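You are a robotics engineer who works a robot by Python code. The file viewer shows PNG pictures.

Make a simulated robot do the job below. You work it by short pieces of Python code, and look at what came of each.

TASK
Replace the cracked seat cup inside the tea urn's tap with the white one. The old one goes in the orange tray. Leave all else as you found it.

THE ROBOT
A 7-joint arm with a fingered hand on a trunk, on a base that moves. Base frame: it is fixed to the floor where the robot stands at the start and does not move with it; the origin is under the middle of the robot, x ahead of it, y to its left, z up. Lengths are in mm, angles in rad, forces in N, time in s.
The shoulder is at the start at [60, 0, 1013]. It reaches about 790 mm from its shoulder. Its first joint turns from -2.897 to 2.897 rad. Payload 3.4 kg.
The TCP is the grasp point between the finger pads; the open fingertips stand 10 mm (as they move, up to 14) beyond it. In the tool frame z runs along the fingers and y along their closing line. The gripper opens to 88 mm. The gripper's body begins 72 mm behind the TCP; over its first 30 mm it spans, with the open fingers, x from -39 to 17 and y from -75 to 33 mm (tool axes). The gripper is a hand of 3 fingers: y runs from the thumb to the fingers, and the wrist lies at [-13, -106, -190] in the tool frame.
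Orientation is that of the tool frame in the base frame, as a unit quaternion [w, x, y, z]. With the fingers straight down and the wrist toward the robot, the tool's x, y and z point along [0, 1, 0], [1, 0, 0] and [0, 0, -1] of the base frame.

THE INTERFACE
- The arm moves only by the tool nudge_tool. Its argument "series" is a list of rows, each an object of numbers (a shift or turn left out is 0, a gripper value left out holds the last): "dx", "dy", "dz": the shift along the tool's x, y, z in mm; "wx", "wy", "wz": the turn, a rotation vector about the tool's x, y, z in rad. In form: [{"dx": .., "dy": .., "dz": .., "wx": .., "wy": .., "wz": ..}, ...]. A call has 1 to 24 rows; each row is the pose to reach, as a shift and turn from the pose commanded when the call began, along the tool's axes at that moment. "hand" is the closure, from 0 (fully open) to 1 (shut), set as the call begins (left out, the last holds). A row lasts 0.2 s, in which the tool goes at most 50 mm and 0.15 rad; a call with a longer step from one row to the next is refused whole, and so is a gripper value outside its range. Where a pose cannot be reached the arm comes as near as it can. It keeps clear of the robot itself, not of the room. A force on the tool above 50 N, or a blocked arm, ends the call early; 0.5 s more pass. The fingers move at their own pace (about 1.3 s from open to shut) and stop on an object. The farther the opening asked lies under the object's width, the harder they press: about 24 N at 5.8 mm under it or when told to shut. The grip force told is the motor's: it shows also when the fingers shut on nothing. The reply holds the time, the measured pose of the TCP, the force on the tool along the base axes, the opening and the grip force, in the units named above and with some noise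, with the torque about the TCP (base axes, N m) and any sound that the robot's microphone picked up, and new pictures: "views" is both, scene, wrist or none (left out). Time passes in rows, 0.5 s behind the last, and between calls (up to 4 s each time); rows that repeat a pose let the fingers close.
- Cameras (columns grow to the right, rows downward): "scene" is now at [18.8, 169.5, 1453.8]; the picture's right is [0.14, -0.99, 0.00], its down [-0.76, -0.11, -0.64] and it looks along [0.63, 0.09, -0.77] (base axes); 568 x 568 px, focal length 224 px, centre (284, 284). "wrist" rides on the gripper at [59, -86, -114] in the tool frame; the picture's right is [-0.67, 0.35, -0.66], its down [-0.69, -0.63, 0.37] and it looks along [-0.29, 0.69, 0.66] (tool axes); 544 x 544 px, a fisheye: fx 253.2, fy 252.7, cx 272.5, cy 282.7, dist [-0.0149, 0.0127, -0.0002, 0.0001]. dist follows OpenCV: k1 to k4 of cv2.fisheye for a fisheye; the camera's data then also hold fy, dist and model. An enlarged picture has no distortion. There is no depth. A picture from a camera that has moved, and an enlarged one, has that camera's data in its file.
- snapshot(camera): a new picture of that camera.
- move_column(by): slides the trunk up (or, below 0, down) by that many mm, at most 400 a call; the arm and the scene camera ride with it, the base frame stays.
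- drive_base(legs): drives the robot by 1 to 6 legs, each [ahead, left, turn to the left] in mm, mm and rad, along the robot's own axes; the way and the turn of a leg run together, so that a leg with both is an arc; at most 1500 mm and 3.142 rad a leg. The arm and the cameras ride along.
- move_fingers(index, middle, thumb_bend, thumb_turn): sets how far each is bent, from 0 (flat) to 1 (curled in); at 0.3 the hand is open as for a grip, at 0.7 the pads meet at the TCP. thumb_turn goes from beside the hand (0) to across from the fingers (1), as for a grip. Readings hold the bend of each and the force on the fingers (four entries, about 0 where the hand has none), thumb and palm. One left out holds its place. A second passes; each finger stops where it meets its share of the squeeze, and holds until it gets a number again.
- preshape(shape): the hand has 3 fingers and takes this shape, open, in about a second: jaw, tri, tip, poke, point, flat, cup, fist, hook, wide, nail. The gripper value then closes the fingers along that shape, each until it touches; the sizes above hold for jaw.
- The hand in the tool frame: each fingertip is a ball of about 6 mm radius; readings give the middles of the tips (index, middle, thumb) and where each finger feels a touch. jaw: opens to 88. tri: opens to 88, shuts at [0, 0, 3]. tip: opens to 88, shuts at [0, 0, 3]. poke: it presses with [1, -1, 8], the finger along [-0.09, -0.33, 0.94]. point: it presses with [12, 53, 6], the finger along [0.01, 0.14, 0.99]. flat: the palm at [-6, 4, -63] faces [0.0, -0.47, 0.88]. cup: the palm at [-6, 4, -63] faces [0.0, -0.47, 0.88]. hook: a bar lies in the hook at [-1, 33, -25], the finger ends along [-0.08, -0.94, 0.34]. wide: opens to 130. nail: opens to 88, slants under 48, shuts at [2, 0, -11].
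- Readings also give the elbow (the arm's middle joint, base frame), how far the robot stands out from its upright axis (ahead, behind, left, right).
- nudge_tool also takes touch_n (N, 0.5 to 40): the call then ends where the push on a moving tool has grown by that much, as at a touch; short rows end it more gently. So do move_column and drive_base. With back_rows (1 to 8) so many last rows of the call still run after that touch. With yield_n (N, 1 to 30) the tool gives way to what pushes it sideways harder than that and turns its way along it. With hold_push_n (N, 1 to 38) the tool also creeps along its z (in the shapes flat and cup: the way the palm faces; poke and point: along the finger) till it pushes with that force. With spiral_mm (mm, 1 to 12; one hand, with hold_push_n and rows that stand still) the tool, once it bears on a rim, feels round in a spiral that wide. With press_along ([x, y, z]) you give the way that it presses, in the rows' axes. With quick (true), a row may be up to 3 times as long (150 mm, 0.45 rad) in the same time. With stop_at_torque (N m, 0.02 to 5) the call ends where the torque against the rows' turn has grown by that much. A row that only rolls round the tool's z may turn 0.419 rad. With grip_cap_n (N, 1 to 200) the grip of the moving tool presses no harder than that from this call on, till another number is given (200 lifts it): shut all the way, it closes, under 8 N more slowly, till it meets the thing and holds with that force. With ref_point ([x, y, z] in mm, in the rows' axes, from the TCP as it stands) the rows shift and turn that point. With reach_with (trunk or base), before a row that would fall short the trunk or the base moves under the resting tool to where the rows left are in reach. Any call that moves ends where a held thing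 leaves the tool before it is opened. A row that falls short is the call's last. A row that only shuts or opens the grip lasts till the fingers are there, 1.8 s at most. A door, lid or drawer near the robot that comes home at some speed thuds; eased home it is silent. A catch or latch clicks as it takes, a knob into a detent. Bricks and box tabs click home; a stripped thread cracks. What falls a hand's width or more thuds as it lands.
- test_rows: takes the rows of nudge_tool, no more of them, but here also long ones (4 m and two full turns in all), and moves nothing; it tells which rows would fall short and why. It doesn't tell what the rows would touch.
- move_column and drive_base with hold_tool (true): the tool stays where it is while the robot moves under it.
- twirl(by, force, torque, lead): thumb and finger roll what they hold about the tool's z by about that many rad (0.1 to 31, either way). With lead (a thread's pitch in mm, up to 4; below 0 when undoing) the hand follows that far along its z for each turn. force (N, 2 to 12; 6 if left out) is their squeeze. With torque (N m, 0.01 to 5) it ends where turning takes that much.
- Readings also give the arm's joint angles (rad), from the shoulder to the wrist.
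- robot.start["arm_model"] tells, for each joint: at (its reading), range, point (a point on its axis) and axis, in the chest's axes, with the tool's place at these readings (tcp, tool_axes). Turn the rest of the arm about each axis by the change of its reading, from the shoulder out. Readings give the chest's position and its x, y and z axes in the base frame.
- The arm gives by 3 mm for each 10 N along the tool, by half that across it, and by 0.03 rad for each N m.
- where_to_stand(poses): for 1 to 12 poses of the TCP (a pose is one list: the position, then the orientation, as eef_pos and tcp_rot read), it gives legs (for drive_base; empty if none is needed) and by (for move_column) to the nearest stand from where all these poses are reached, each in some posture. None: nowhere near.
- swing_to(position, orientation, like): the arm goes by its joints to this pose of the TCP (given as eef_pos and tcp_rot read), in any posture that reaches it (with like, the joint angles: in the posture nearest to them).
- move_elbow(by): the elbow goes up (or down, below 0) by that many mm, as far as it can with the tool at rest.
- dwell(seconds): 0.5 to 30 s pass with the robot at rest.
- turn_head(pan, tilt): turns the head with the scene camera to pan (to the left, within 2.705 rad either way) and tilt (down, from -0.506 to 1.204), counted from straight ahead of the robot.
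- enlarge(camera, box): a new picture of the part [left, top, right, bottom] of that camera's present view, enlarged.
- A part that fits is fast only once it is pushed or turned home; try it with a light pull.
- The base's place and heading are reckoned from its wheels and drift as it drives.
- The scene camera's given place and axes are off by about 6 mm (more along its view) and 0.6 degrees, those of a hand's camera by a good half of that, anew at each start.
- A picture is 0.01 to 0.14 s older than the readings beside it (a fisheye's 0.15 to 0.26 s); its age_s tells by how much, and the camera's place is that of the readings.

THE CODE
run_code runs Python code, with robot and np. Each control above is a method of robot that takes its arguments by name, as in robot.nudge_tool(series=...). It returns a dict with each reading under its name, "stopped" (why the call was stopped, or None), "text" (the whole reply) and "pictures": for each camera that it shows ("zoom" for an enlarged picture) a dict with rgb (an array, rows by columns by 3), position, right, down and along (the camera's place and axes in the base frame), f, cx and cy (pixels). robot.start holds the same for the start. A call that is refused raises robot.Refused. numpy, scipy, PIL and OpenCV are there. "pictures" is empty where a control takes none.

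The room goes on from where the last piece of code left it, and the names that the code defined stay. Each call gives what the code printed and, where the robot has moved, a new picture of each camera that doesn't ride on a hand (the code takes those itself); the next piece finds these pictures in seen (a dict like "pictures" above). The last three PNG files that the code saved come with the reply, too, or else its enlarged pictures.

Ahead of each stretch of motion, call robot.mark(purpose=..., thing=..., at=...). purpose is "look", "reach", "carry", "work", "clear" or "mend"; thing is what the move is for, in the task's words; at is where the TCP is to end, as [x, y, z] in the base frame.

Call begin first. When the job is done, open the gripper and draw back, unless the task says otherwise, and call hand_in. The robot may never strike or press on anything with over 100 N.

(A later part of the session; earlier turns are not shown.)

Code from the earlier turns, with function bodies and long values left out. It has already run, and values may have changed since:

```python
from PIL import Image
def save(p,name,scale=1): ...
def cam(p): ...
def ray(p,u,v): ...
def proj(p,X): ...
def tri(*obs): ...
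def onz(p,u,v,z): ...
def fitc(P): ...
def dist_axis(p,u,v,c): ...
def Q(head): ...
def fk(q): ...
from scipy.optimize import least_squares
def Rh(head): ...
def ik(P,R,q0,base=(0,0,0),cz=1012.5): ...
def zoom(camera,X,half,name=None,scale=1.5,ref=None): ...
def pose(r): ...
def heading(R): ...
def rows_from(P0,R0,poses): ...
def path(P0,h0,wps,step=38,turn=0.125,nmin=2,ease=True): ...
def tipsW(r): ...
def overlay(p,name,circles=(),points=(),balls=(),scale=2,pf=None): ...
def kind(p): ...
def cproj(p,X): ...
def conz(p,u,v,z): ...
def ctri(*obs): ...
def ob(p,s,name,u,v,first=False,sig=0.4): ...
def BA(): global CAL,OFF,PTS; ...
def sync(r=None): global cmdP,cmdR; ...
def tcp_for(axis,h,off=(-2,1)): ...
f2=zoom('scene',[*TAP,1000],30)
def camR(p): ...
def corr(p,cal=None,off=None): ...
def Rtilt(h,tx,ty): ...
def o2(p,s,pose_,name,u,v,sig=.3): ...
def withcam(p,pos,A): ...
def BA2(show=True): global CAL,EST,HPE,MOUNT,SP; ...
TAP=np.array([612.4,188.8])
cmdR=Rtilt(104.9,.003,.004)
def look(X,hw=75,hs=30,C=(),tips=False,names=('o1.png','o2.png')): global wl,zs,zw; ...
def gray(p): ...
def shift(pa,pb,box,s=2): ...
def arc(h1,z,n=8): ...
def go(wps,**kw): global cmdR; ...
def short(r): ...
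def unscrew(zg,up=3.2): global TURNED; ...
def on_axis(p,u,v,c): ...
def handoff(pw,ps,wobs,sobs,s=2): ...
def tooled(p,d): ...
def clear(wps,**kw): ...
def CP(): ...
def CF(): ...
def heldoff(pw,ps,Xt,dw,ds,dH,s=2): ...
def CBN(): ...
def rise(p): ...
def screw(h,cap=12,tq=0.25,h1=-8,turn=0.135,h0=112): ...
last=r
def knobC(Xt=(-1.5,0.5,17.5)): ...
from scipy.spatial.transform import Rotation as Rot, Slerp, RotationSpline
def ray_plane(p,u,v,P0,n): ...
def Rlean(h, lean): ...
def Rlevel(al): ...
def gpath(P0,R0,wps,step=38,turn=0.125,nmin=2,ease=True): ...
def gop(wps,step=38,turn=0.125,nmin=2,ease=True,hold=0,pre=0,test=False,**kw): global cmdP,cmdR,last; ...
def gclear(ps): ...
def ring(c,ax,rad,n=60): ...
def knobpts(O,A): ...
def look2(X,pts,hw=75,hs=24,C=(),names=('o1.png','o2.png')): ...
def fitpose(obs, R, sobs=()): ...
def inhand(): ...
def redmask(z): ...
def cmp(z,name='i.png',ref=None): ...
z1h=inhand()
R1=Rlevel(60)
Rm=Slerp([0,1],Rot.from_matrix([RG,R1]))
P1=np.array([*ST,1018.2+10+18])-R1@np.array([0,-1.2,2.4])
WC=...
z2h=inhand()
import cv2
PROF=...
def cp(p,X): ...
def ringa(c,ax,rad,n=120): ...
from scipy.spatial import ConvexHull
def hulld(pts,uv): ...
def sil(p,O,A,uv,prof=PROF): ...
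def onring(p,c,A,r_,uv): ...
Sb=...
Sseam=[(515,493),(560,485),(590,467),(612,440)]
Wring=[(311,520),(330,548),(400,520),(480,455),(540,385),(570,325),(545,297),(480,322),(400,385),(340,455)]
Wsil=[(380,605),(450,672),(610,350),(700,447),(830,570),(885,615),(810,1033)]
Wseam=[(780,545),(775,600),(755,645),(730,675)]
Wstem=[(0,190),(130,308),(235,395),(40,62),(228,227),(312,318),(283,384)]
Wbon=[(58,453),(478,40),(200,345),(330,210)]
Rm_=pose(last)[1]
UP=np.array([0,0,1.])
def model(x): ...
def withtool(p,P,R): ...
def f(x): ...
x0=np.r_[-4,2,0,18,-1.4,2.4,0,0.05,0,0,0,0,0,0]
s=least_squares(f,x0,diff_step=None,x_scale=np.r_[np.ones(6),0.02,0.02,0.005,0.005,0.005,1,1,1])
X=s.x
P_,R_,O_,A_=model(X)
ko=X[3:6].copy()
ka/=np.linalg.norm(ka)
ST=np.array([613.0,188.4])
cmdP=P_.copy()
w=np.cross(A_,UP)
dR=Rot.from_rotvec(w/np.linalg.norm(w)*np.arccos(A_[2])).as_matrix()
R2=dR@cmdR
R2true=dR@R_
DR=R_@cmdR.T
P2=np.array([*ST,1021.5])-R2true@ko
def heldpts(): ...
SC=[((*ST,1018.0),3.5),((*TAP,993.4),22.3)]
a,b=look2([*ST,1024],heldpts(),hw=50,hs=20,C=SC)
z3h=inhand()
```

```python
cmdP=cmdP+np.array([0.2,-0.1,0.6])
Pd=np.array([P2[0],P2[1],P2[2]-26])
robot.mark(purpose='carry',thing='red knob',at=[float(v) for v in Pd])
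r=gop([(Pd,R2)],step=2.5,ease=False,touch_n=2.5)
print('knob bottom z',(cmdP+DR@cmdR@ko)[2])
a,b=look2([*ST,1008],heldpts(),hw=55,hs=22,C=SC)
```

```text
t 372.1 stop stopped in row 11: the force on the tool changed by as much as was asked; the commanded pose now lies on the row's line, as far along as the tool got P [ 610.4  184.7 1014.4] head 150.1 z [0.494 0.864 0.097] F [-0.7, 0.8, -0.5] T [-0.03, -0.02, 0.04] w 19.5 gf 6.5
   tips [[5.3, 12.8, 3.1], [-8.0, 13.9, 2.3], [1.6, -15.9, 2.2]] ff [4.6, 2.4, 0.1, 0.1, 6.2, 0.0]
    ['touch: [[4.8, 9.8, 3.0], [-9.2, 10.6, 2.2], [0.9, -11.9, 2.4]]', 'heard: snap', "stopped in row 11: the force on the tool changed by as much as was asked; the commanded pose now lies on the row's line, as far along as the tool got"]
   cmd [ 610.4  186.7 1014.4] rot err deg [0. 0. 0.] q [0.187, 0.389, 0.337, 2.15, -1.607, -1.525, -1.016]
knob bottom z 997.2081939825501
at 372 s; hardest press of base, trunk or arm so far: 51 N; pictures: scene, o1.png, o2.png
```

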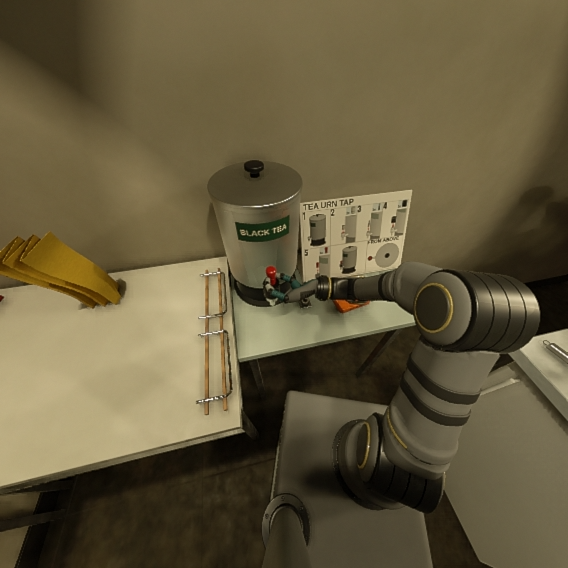

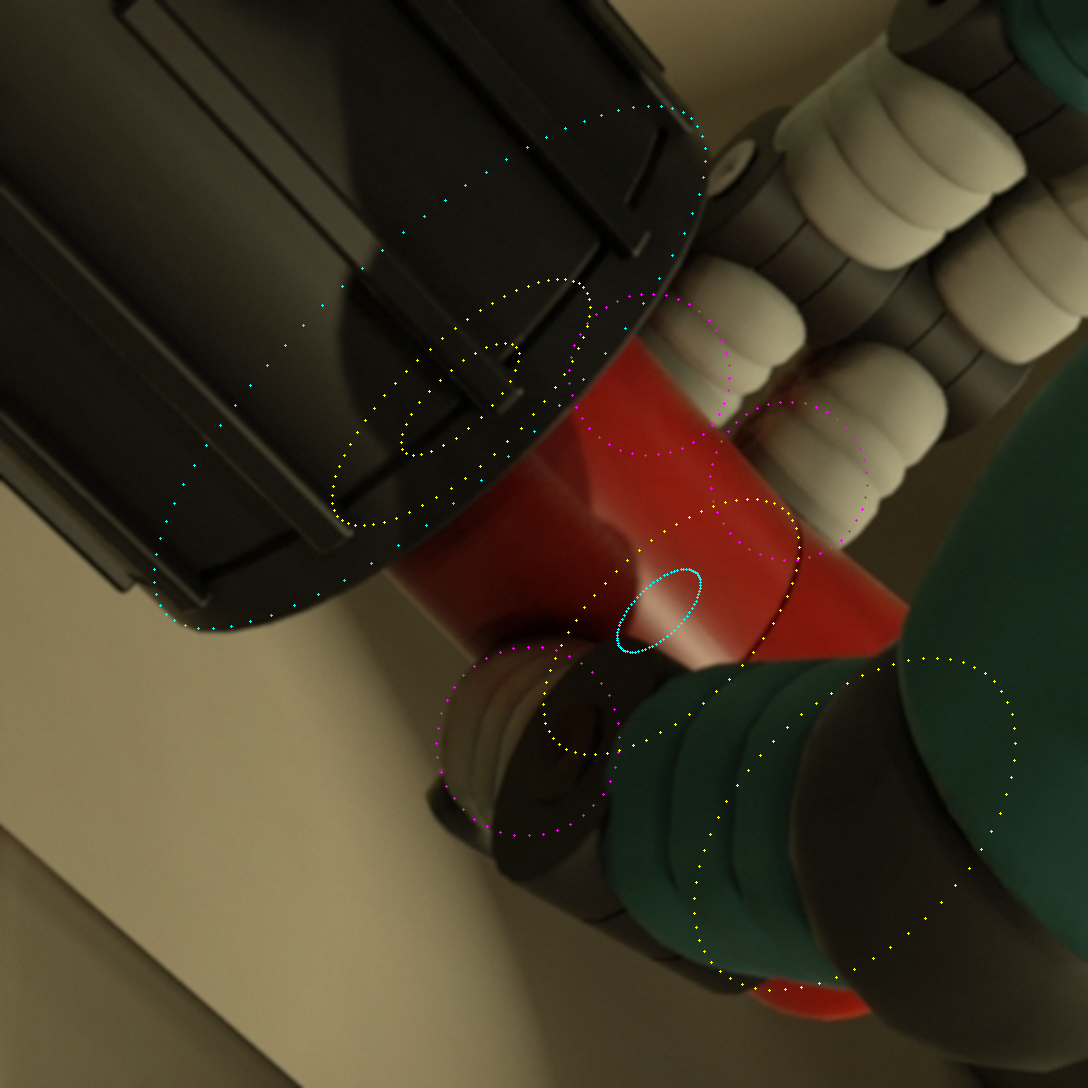

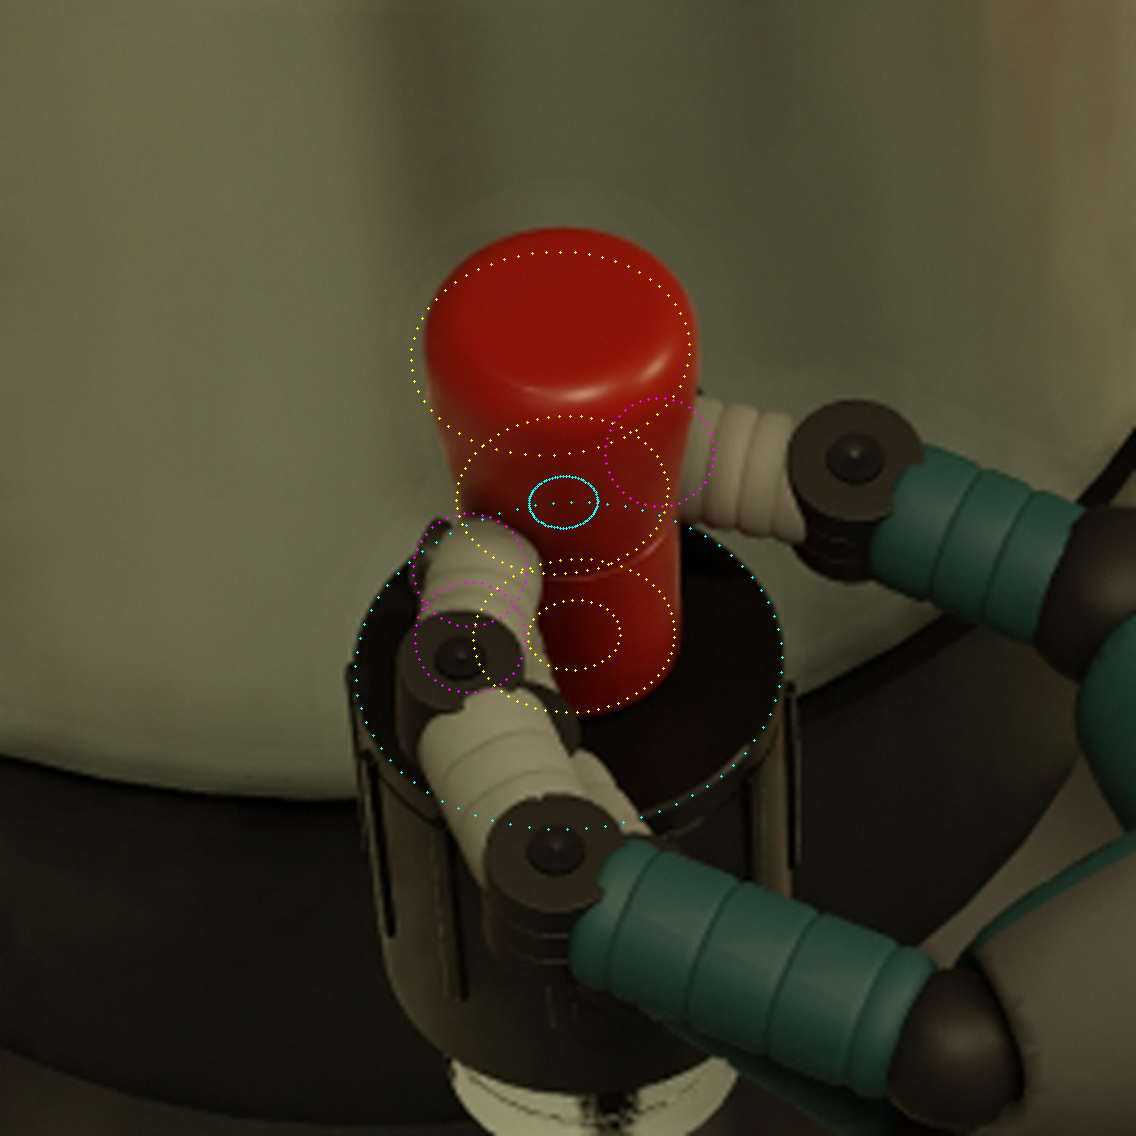

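```python
Phome=cmdP.copy()
robot.mark(purpose='work',thing='red knob',at=[float(v) for v in Phome+[0,0,3]])
r=gop([(Phome+[0,0,9],cmdR)],step=1.0,ease=False,touch_n=3.0,grip_cap_n=10,hold=2)
print('rose',cmdP[2]-Phome[2])
a2_,b2_=look2([*ST,1008],heldpts(),hw=55,hs=22,C=SC)
```

```text
t 373.4 stop stopped in row 4: the force on the tool changed by as much as was asked; the commanded pose now lies on the row's line, as far along as the tool got P [ 609.8  185.5 1013.6] head 150.1 z [0.494 0.864 0.095] F [-0.1, 0.8, -1.4] T [-0.01, 0.01, -0.01] w 18.7 gf 9.9
   tips [[5.3, 12.8, 3.1], [-8.0, 13.9, 2.3], [1.8, -15.4, 1.4]] ff [6.3, 2.5, 0.1, 0.0, 8.3, 0.0]
    ['touch: [[4.8, 10.1, 2.6], [-9.3, 10.0, 3.4], [2.0, -11.0, 2.0]]', "stopped in row 4: the force on the tool changed by as much as was asked; the commanded pose now lies on the row's line, as far along as the tool got"]
   cmd [ 610.4  186.7 1014.4] rot err deg [0. 0. 0.] q [0.187, 0.387, 0.337, 2.149, -1.606, -1.525, -1.016]
rose 0.0
at 373 s; hardest press of base, trunk or arm so far: 51 N; pictures: scene, o1.png, o2.png
```

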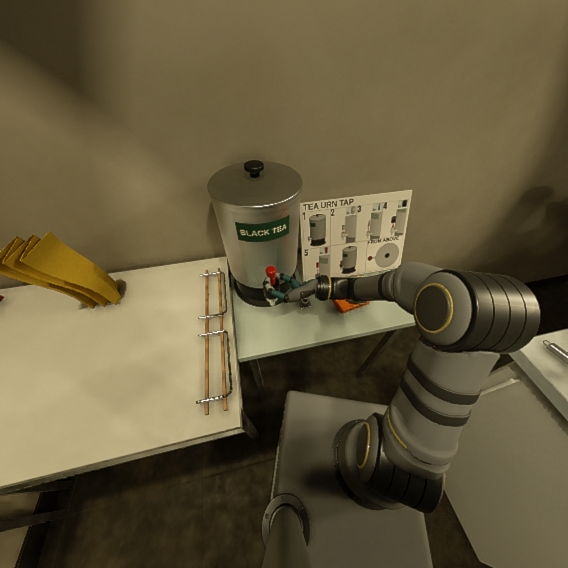

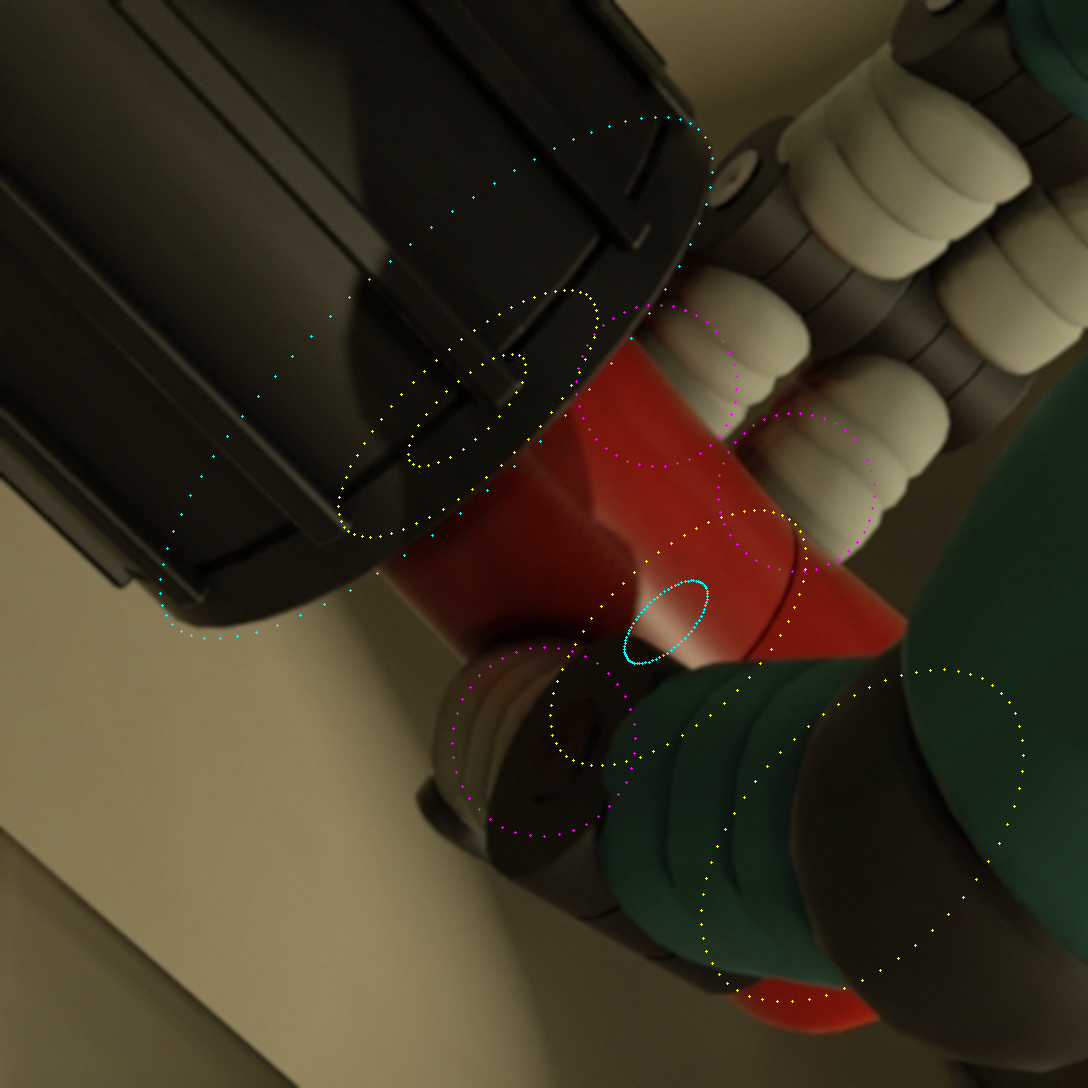

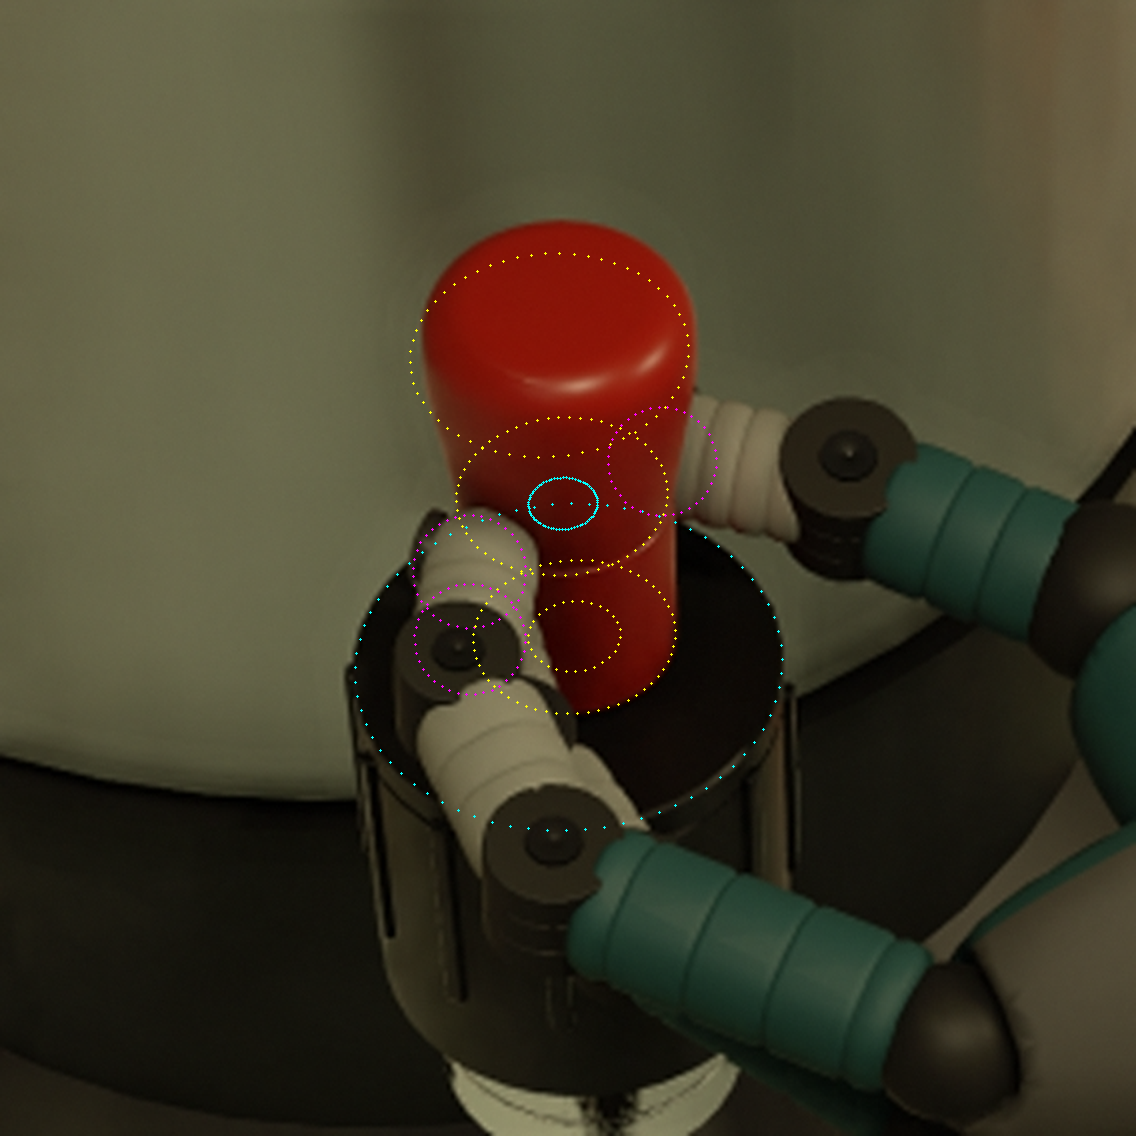

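```python
zh_=cmdR[:,2].copy(); zh_[2]=0; zh_/=np.linalg.norm(zh_)
Pe=np.array([603,62,1055.])
WE=[(cmdP-28*zh_+[0,0,3],cmdR),(cmdP-60*zh_+[8,-8,14],cmdR),(Pe,cmdR)]
ps=gpath(cmdP,cmdR,WE,step=16); gclear(ps)
t=robot.test_rows(series=rows_from(cmdP,cmdR,ps))['text']; print(t)
if 'every row is in reach' in t:
    robot.mark(purpose='clear',thing='red knob',at=[float(v) for v in Pe])
    r=gop(WE,step=16,pre=4,hand=0.35,grip_cap_n=200)
    sc=robot.snapshot(camera='scene')['pictures']['scene']
    zf=zoom('scene',[*TAP,995],26,ref=corr(sc))
    def warp_to(src,dst,X0):
        # the old picture resampled into the new one's view, at the depth of X0
        q=corr(dst); n=dst['rgb'].shape[0]; u,v=np.meshgrid(np.arange(n)+0.5,np.arange(n)+0.5)
        D=np.array(q['along'])+((u-q['cx'])/q['f'])[...,None]*np.array(q['right'])+((v-q['cy'])/q['f'])[...,None]*np.array(q['down'])
        dep=(np.array(X0)-q['position'])@np.array(q['along']); Xs=(np.array(q['position'])+dep*D).reshape(-1,3)
        uv=cp(src,Xs)/2-0.5
        return cv2.remap(src['rgb'],uv[:,0].reshape(n,n).astype(np.float32),uv[:,1].reshape(n,n).astype(np.float32),cv2.INTER_CUBIC)
    old=warp_to(f2,zf,[*TAP,1000])
    im=Image.fromarray(np.hstack([old[:,134:434],zf['rgb'][:,134:434]])).resize((1200,1136),Image.LANCZOS); im.save('cmp.png')
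    zz=robot.enlarge(camera='scene',box=[215,150,425,360])['pictures']['zoom']; save(zz,'all.png',2)
    wl=robot.snapshot(camera='wrist')['pictures']['wrist']; zw_=zoom('wrist',[*TAP,990],60,'wt.png',2,ref=wl)
```

```text
{'urn': (37.1, 2), 'card': (179.8, 11), 'table': (120.5, 11), 'tap': (10.7, 0), 'stem': (14.9, 2), 'holder': (112.8, 11), 'traycorner': (154.8, 11)}
every row is in reach
fingertips at the last pose, as now bent (base frame): [[594.0, 69.0, 1050.0], [592.0, 69.0, 1063.0], [618.0, 54.0, 1053.0]]
t 378.2 stop None P [ 602.7   60.3 1056.2] head 150.0 z [0.497 0.862 0.102] F [-0.1, -0.9, 0.5] T [-0.03, -0.01, -0.01] w 56.5 gf 0.1
   tips [[5.6, 34.4, 2.7], [-8.6, 34.0, 4.0], [-0.1, -37.0, 3.1]] ff [0.1, 0.1, 0.0, 0.0, 0.1, 0.1]
   cmd [ 603.   62. 1055.] rot err deg [ 0.41 -0.04 -0.17] q [0.408, 0.257, 0.169, 2.142, -1.824, -1.845, -0.908]
at 378 s; hardest press of base, trunk or arm so far: 51 N; pictures: scene, cmp.png, all.png, wt.png
```

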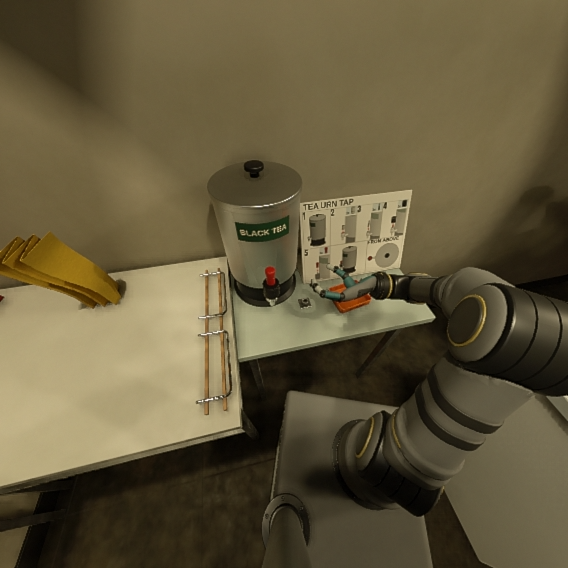

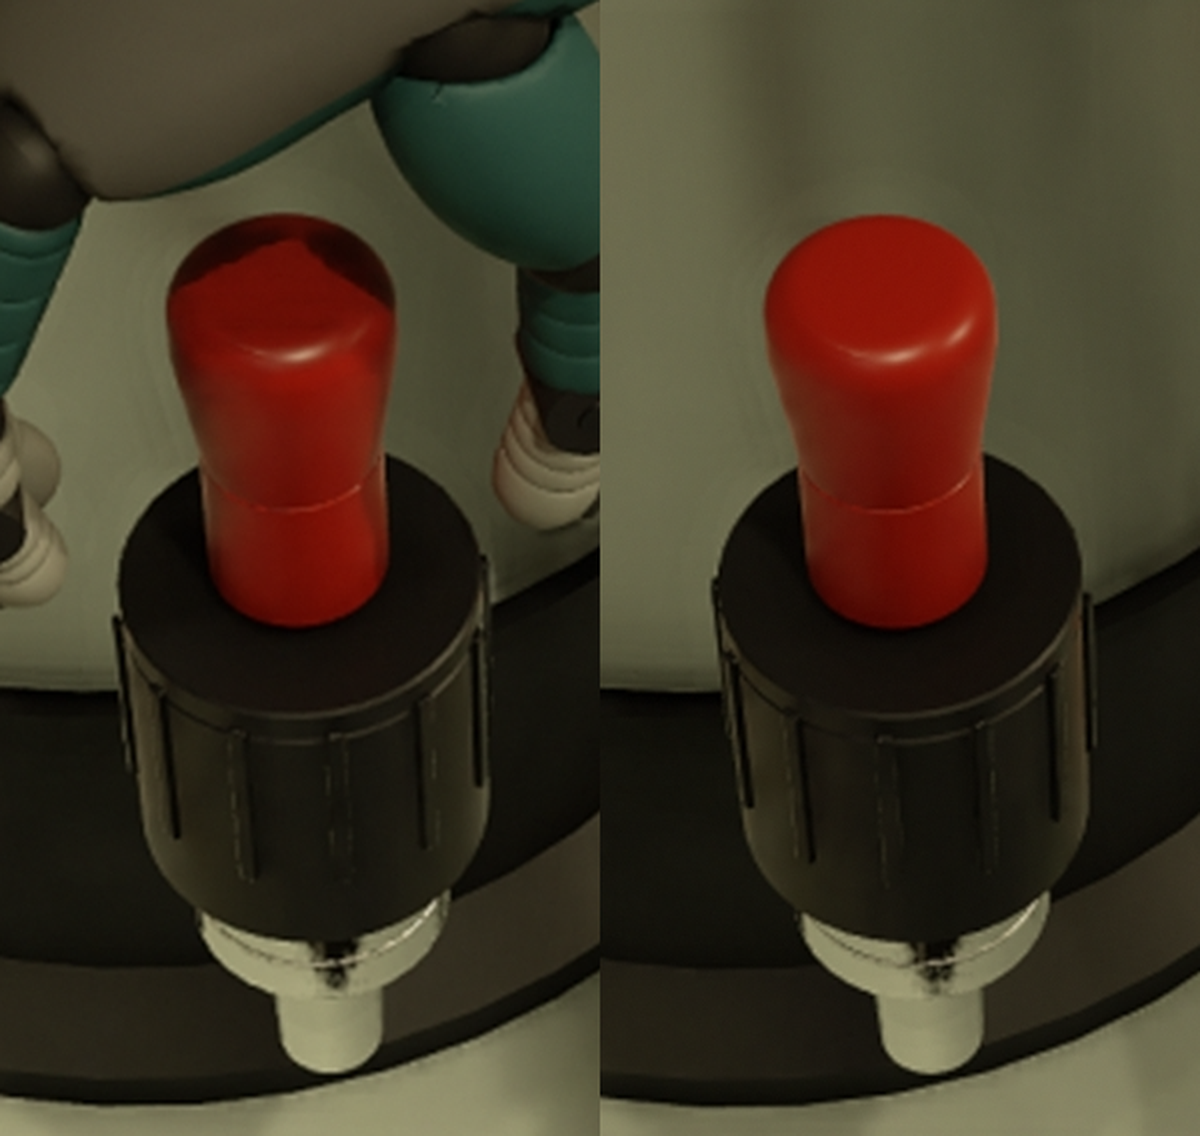

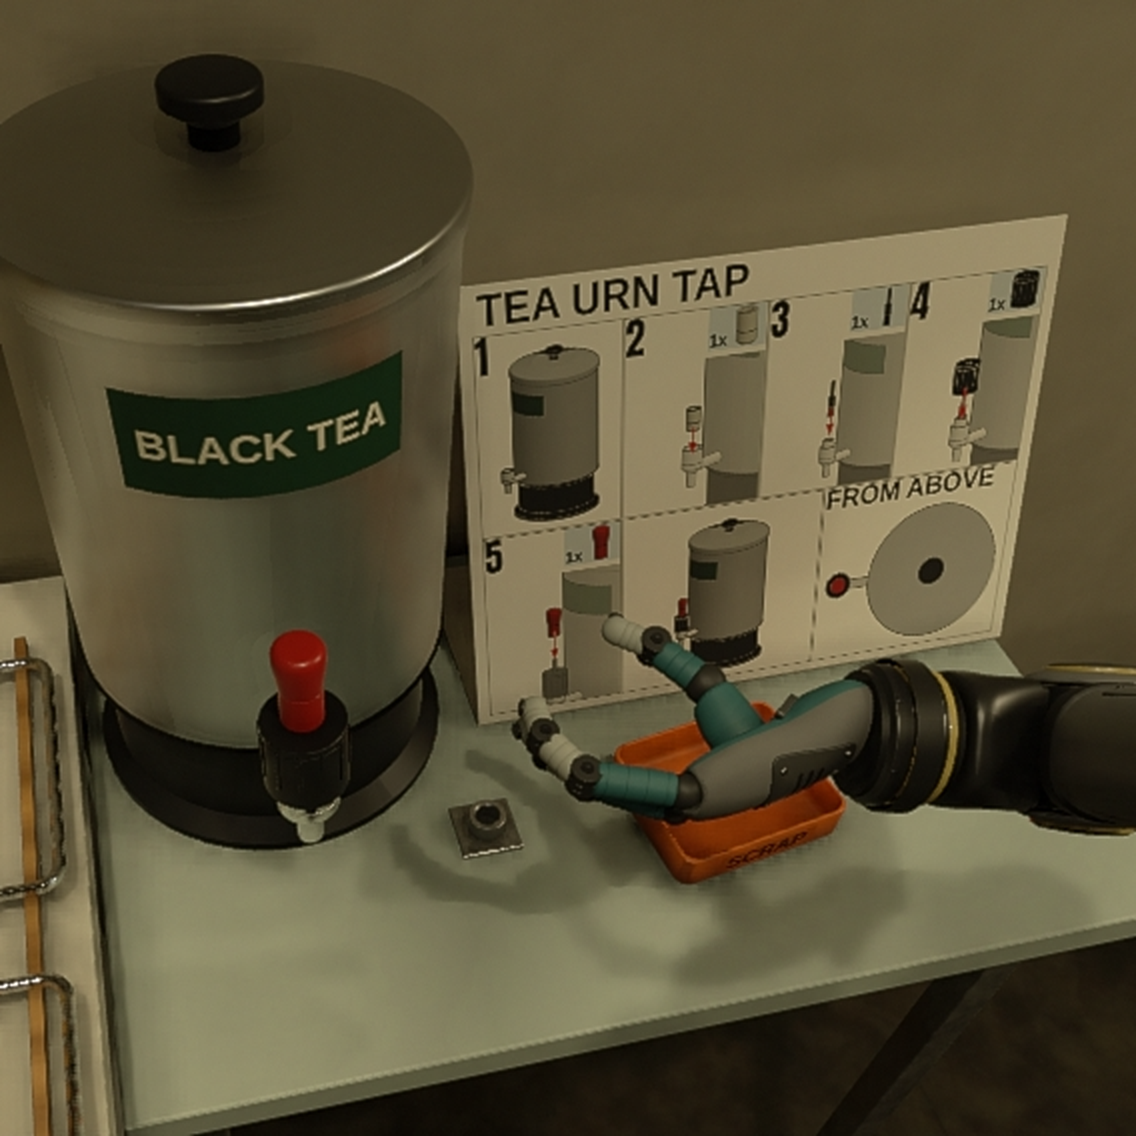

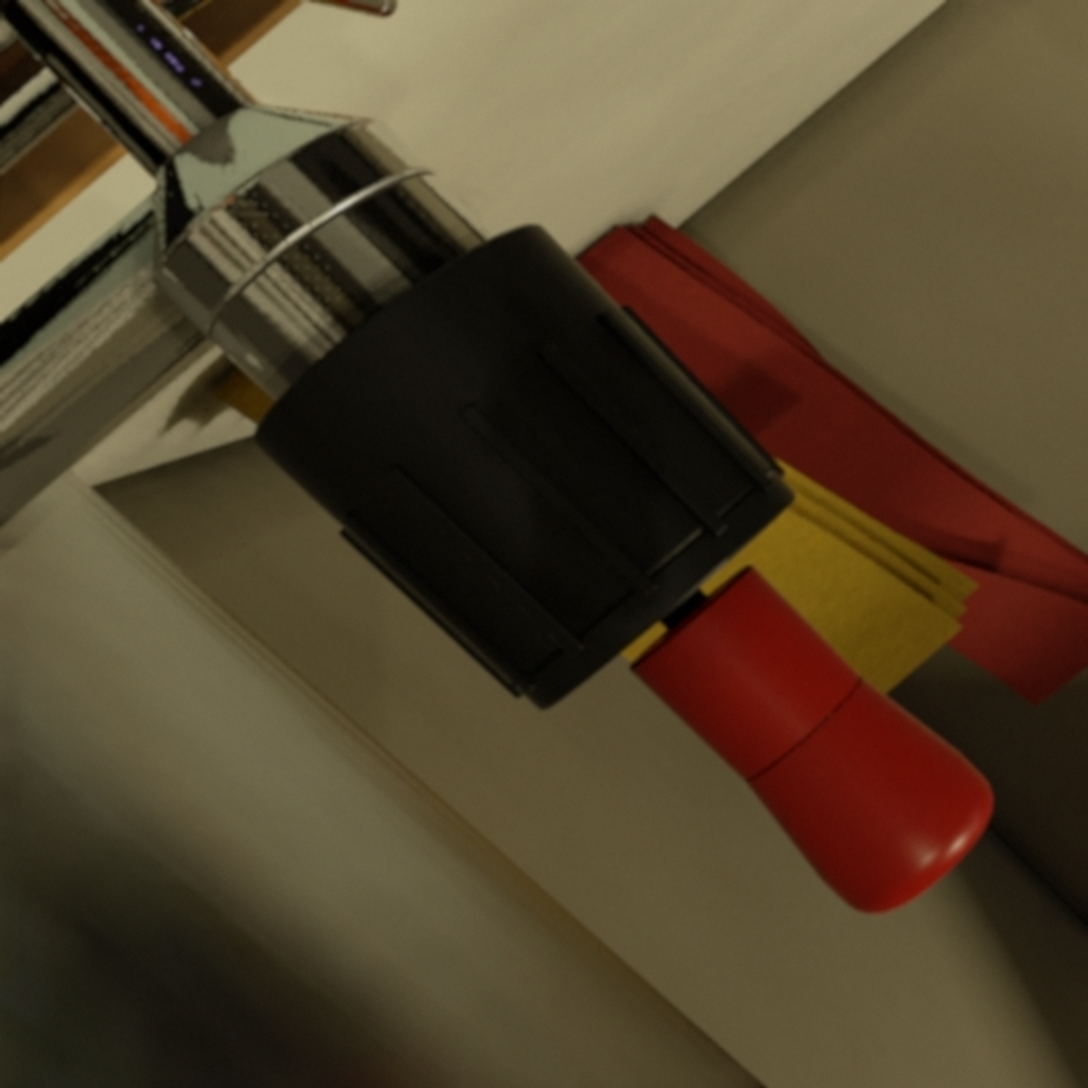

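```python
save(wl,'w.png',2)
cands=[]
for n in ['z4','z5','z6','a1','a2','a3','c1','c2','b1','b2','e1','e2','e3','sc2','sc3','h2','i2','j1','j2','j3']:
    v=globals()[n]
    if abs(v['position'][0]-234.5)<3 and v['rgb'].shape[0]==568:
        uv=cp(v,[[672,-35,825],[758,11,825],[785,109,800]])/2; cands.append((n,round(v['f']),np.round(uv).tolist()))
for c in cands: print(c)
zn=robot.enlarge(camera='scene',box=[285,240,405,360])['pictures']['zoom']
ok=[c for c in cands if all(0<x<568 for p_ in c[2][:2] for x in p_)]
best=ok[0][0] if ok else None; print('compare with',best)
if best:
    old=warp_to(globals()[best],zn,[740,-40,810]); Image.fromarray(np.hstack([old,zn['rgb']])).resize((1704,852),Image.LANCZOS).save('cmp2.png')
```

```text
('a1', 2272, [[1011.0, 509.0], [876.0, 292.0], [605.0, 249.0]])
('a2', 3182, [[820.0, 382.0], [632.0, 79.0], [253.0, 17.0]])
('a3', 3182, [[-426.0, 287.0], [-615.0, -17.0], [-994.0, -78.0]])
('c1', 1591, [[72.0, 813.0], [-23.0, 661.0], [-212.0, 631.0]])
('e1', 2545, [[1161.0, 862.0], [1010.0, 619.0], [707.0, 570.0]])
('sc2', 224, [[342.0, 309.0], [329.0, 288.0], [302.0, 284.0]])
('sc3', 224, [[342.0, 309.0], [329.0, 288.0], [302.0, 284.0]])
('h2', 1818, [[883.0, 558.0], [775.0, 385.0], [558.0, 350.0]])
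('i2', 2545, [[448.0, 176.0], [297.0, -67.0], [-6.0, -116.0]])
('j2', 1818, [[881.0, 524.0], [773.0, 351.0], [556.0, 316.0]])
('j3', 3182, [[486.0, 166.0], [297.0, -138.0], [-82.0, -199.0]])
compare with sc2
at 378 s; hardest press of base, trunk or arm so far: 51 N; pictures: w.png, cmp2.png
```

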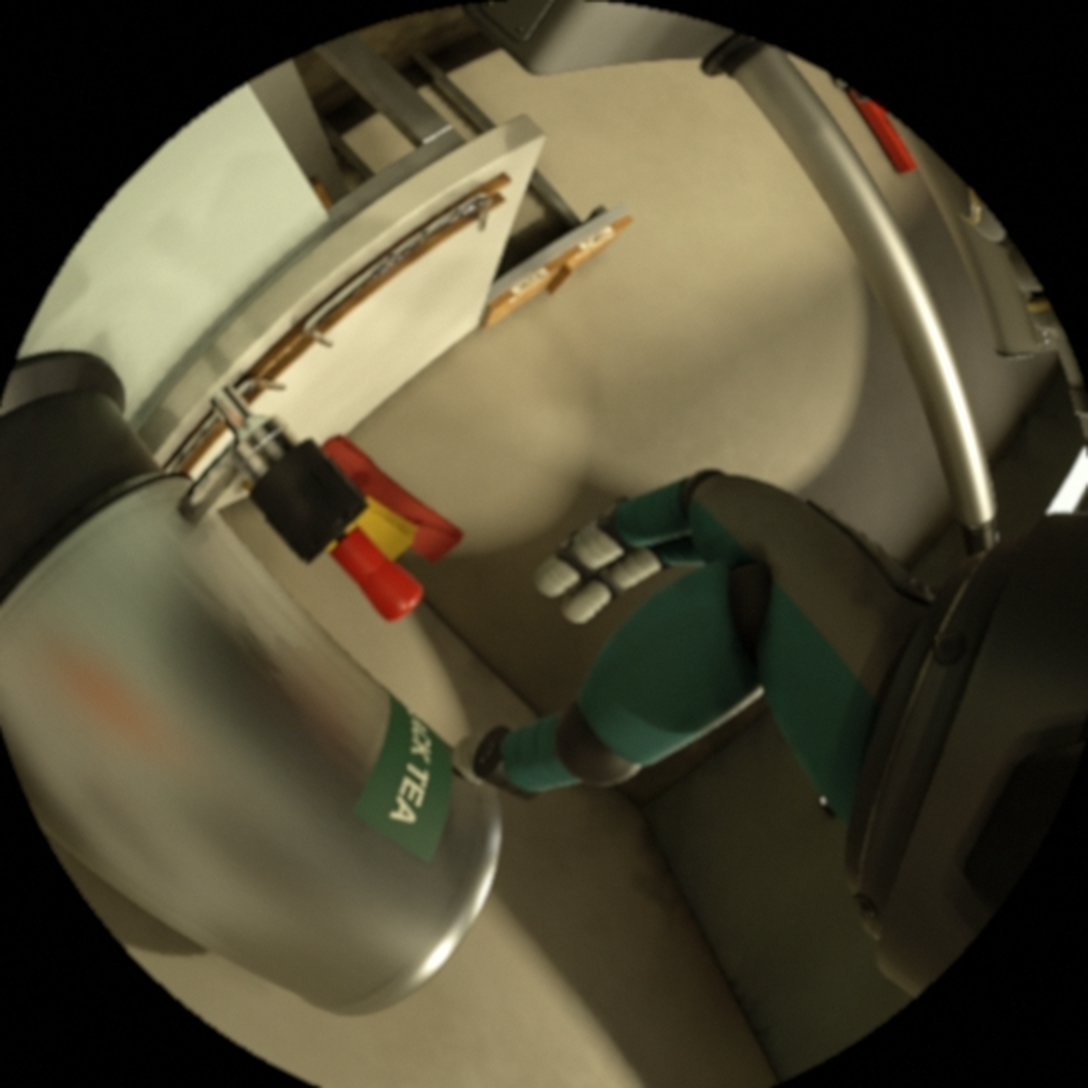

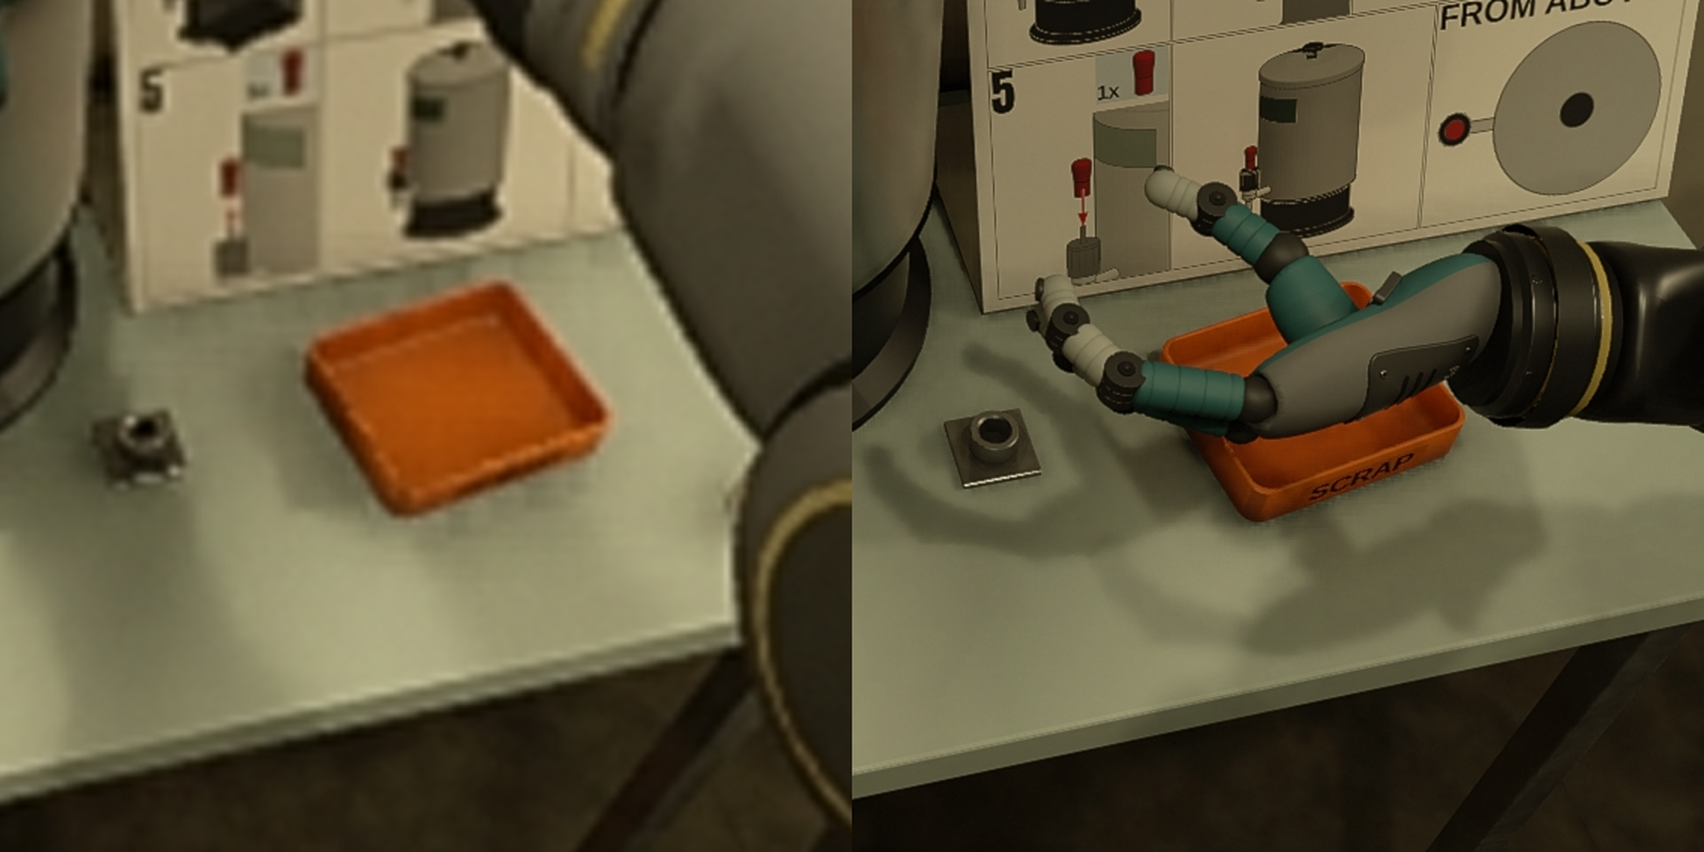

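Request:
hand_in()

```text
Handed in.
```

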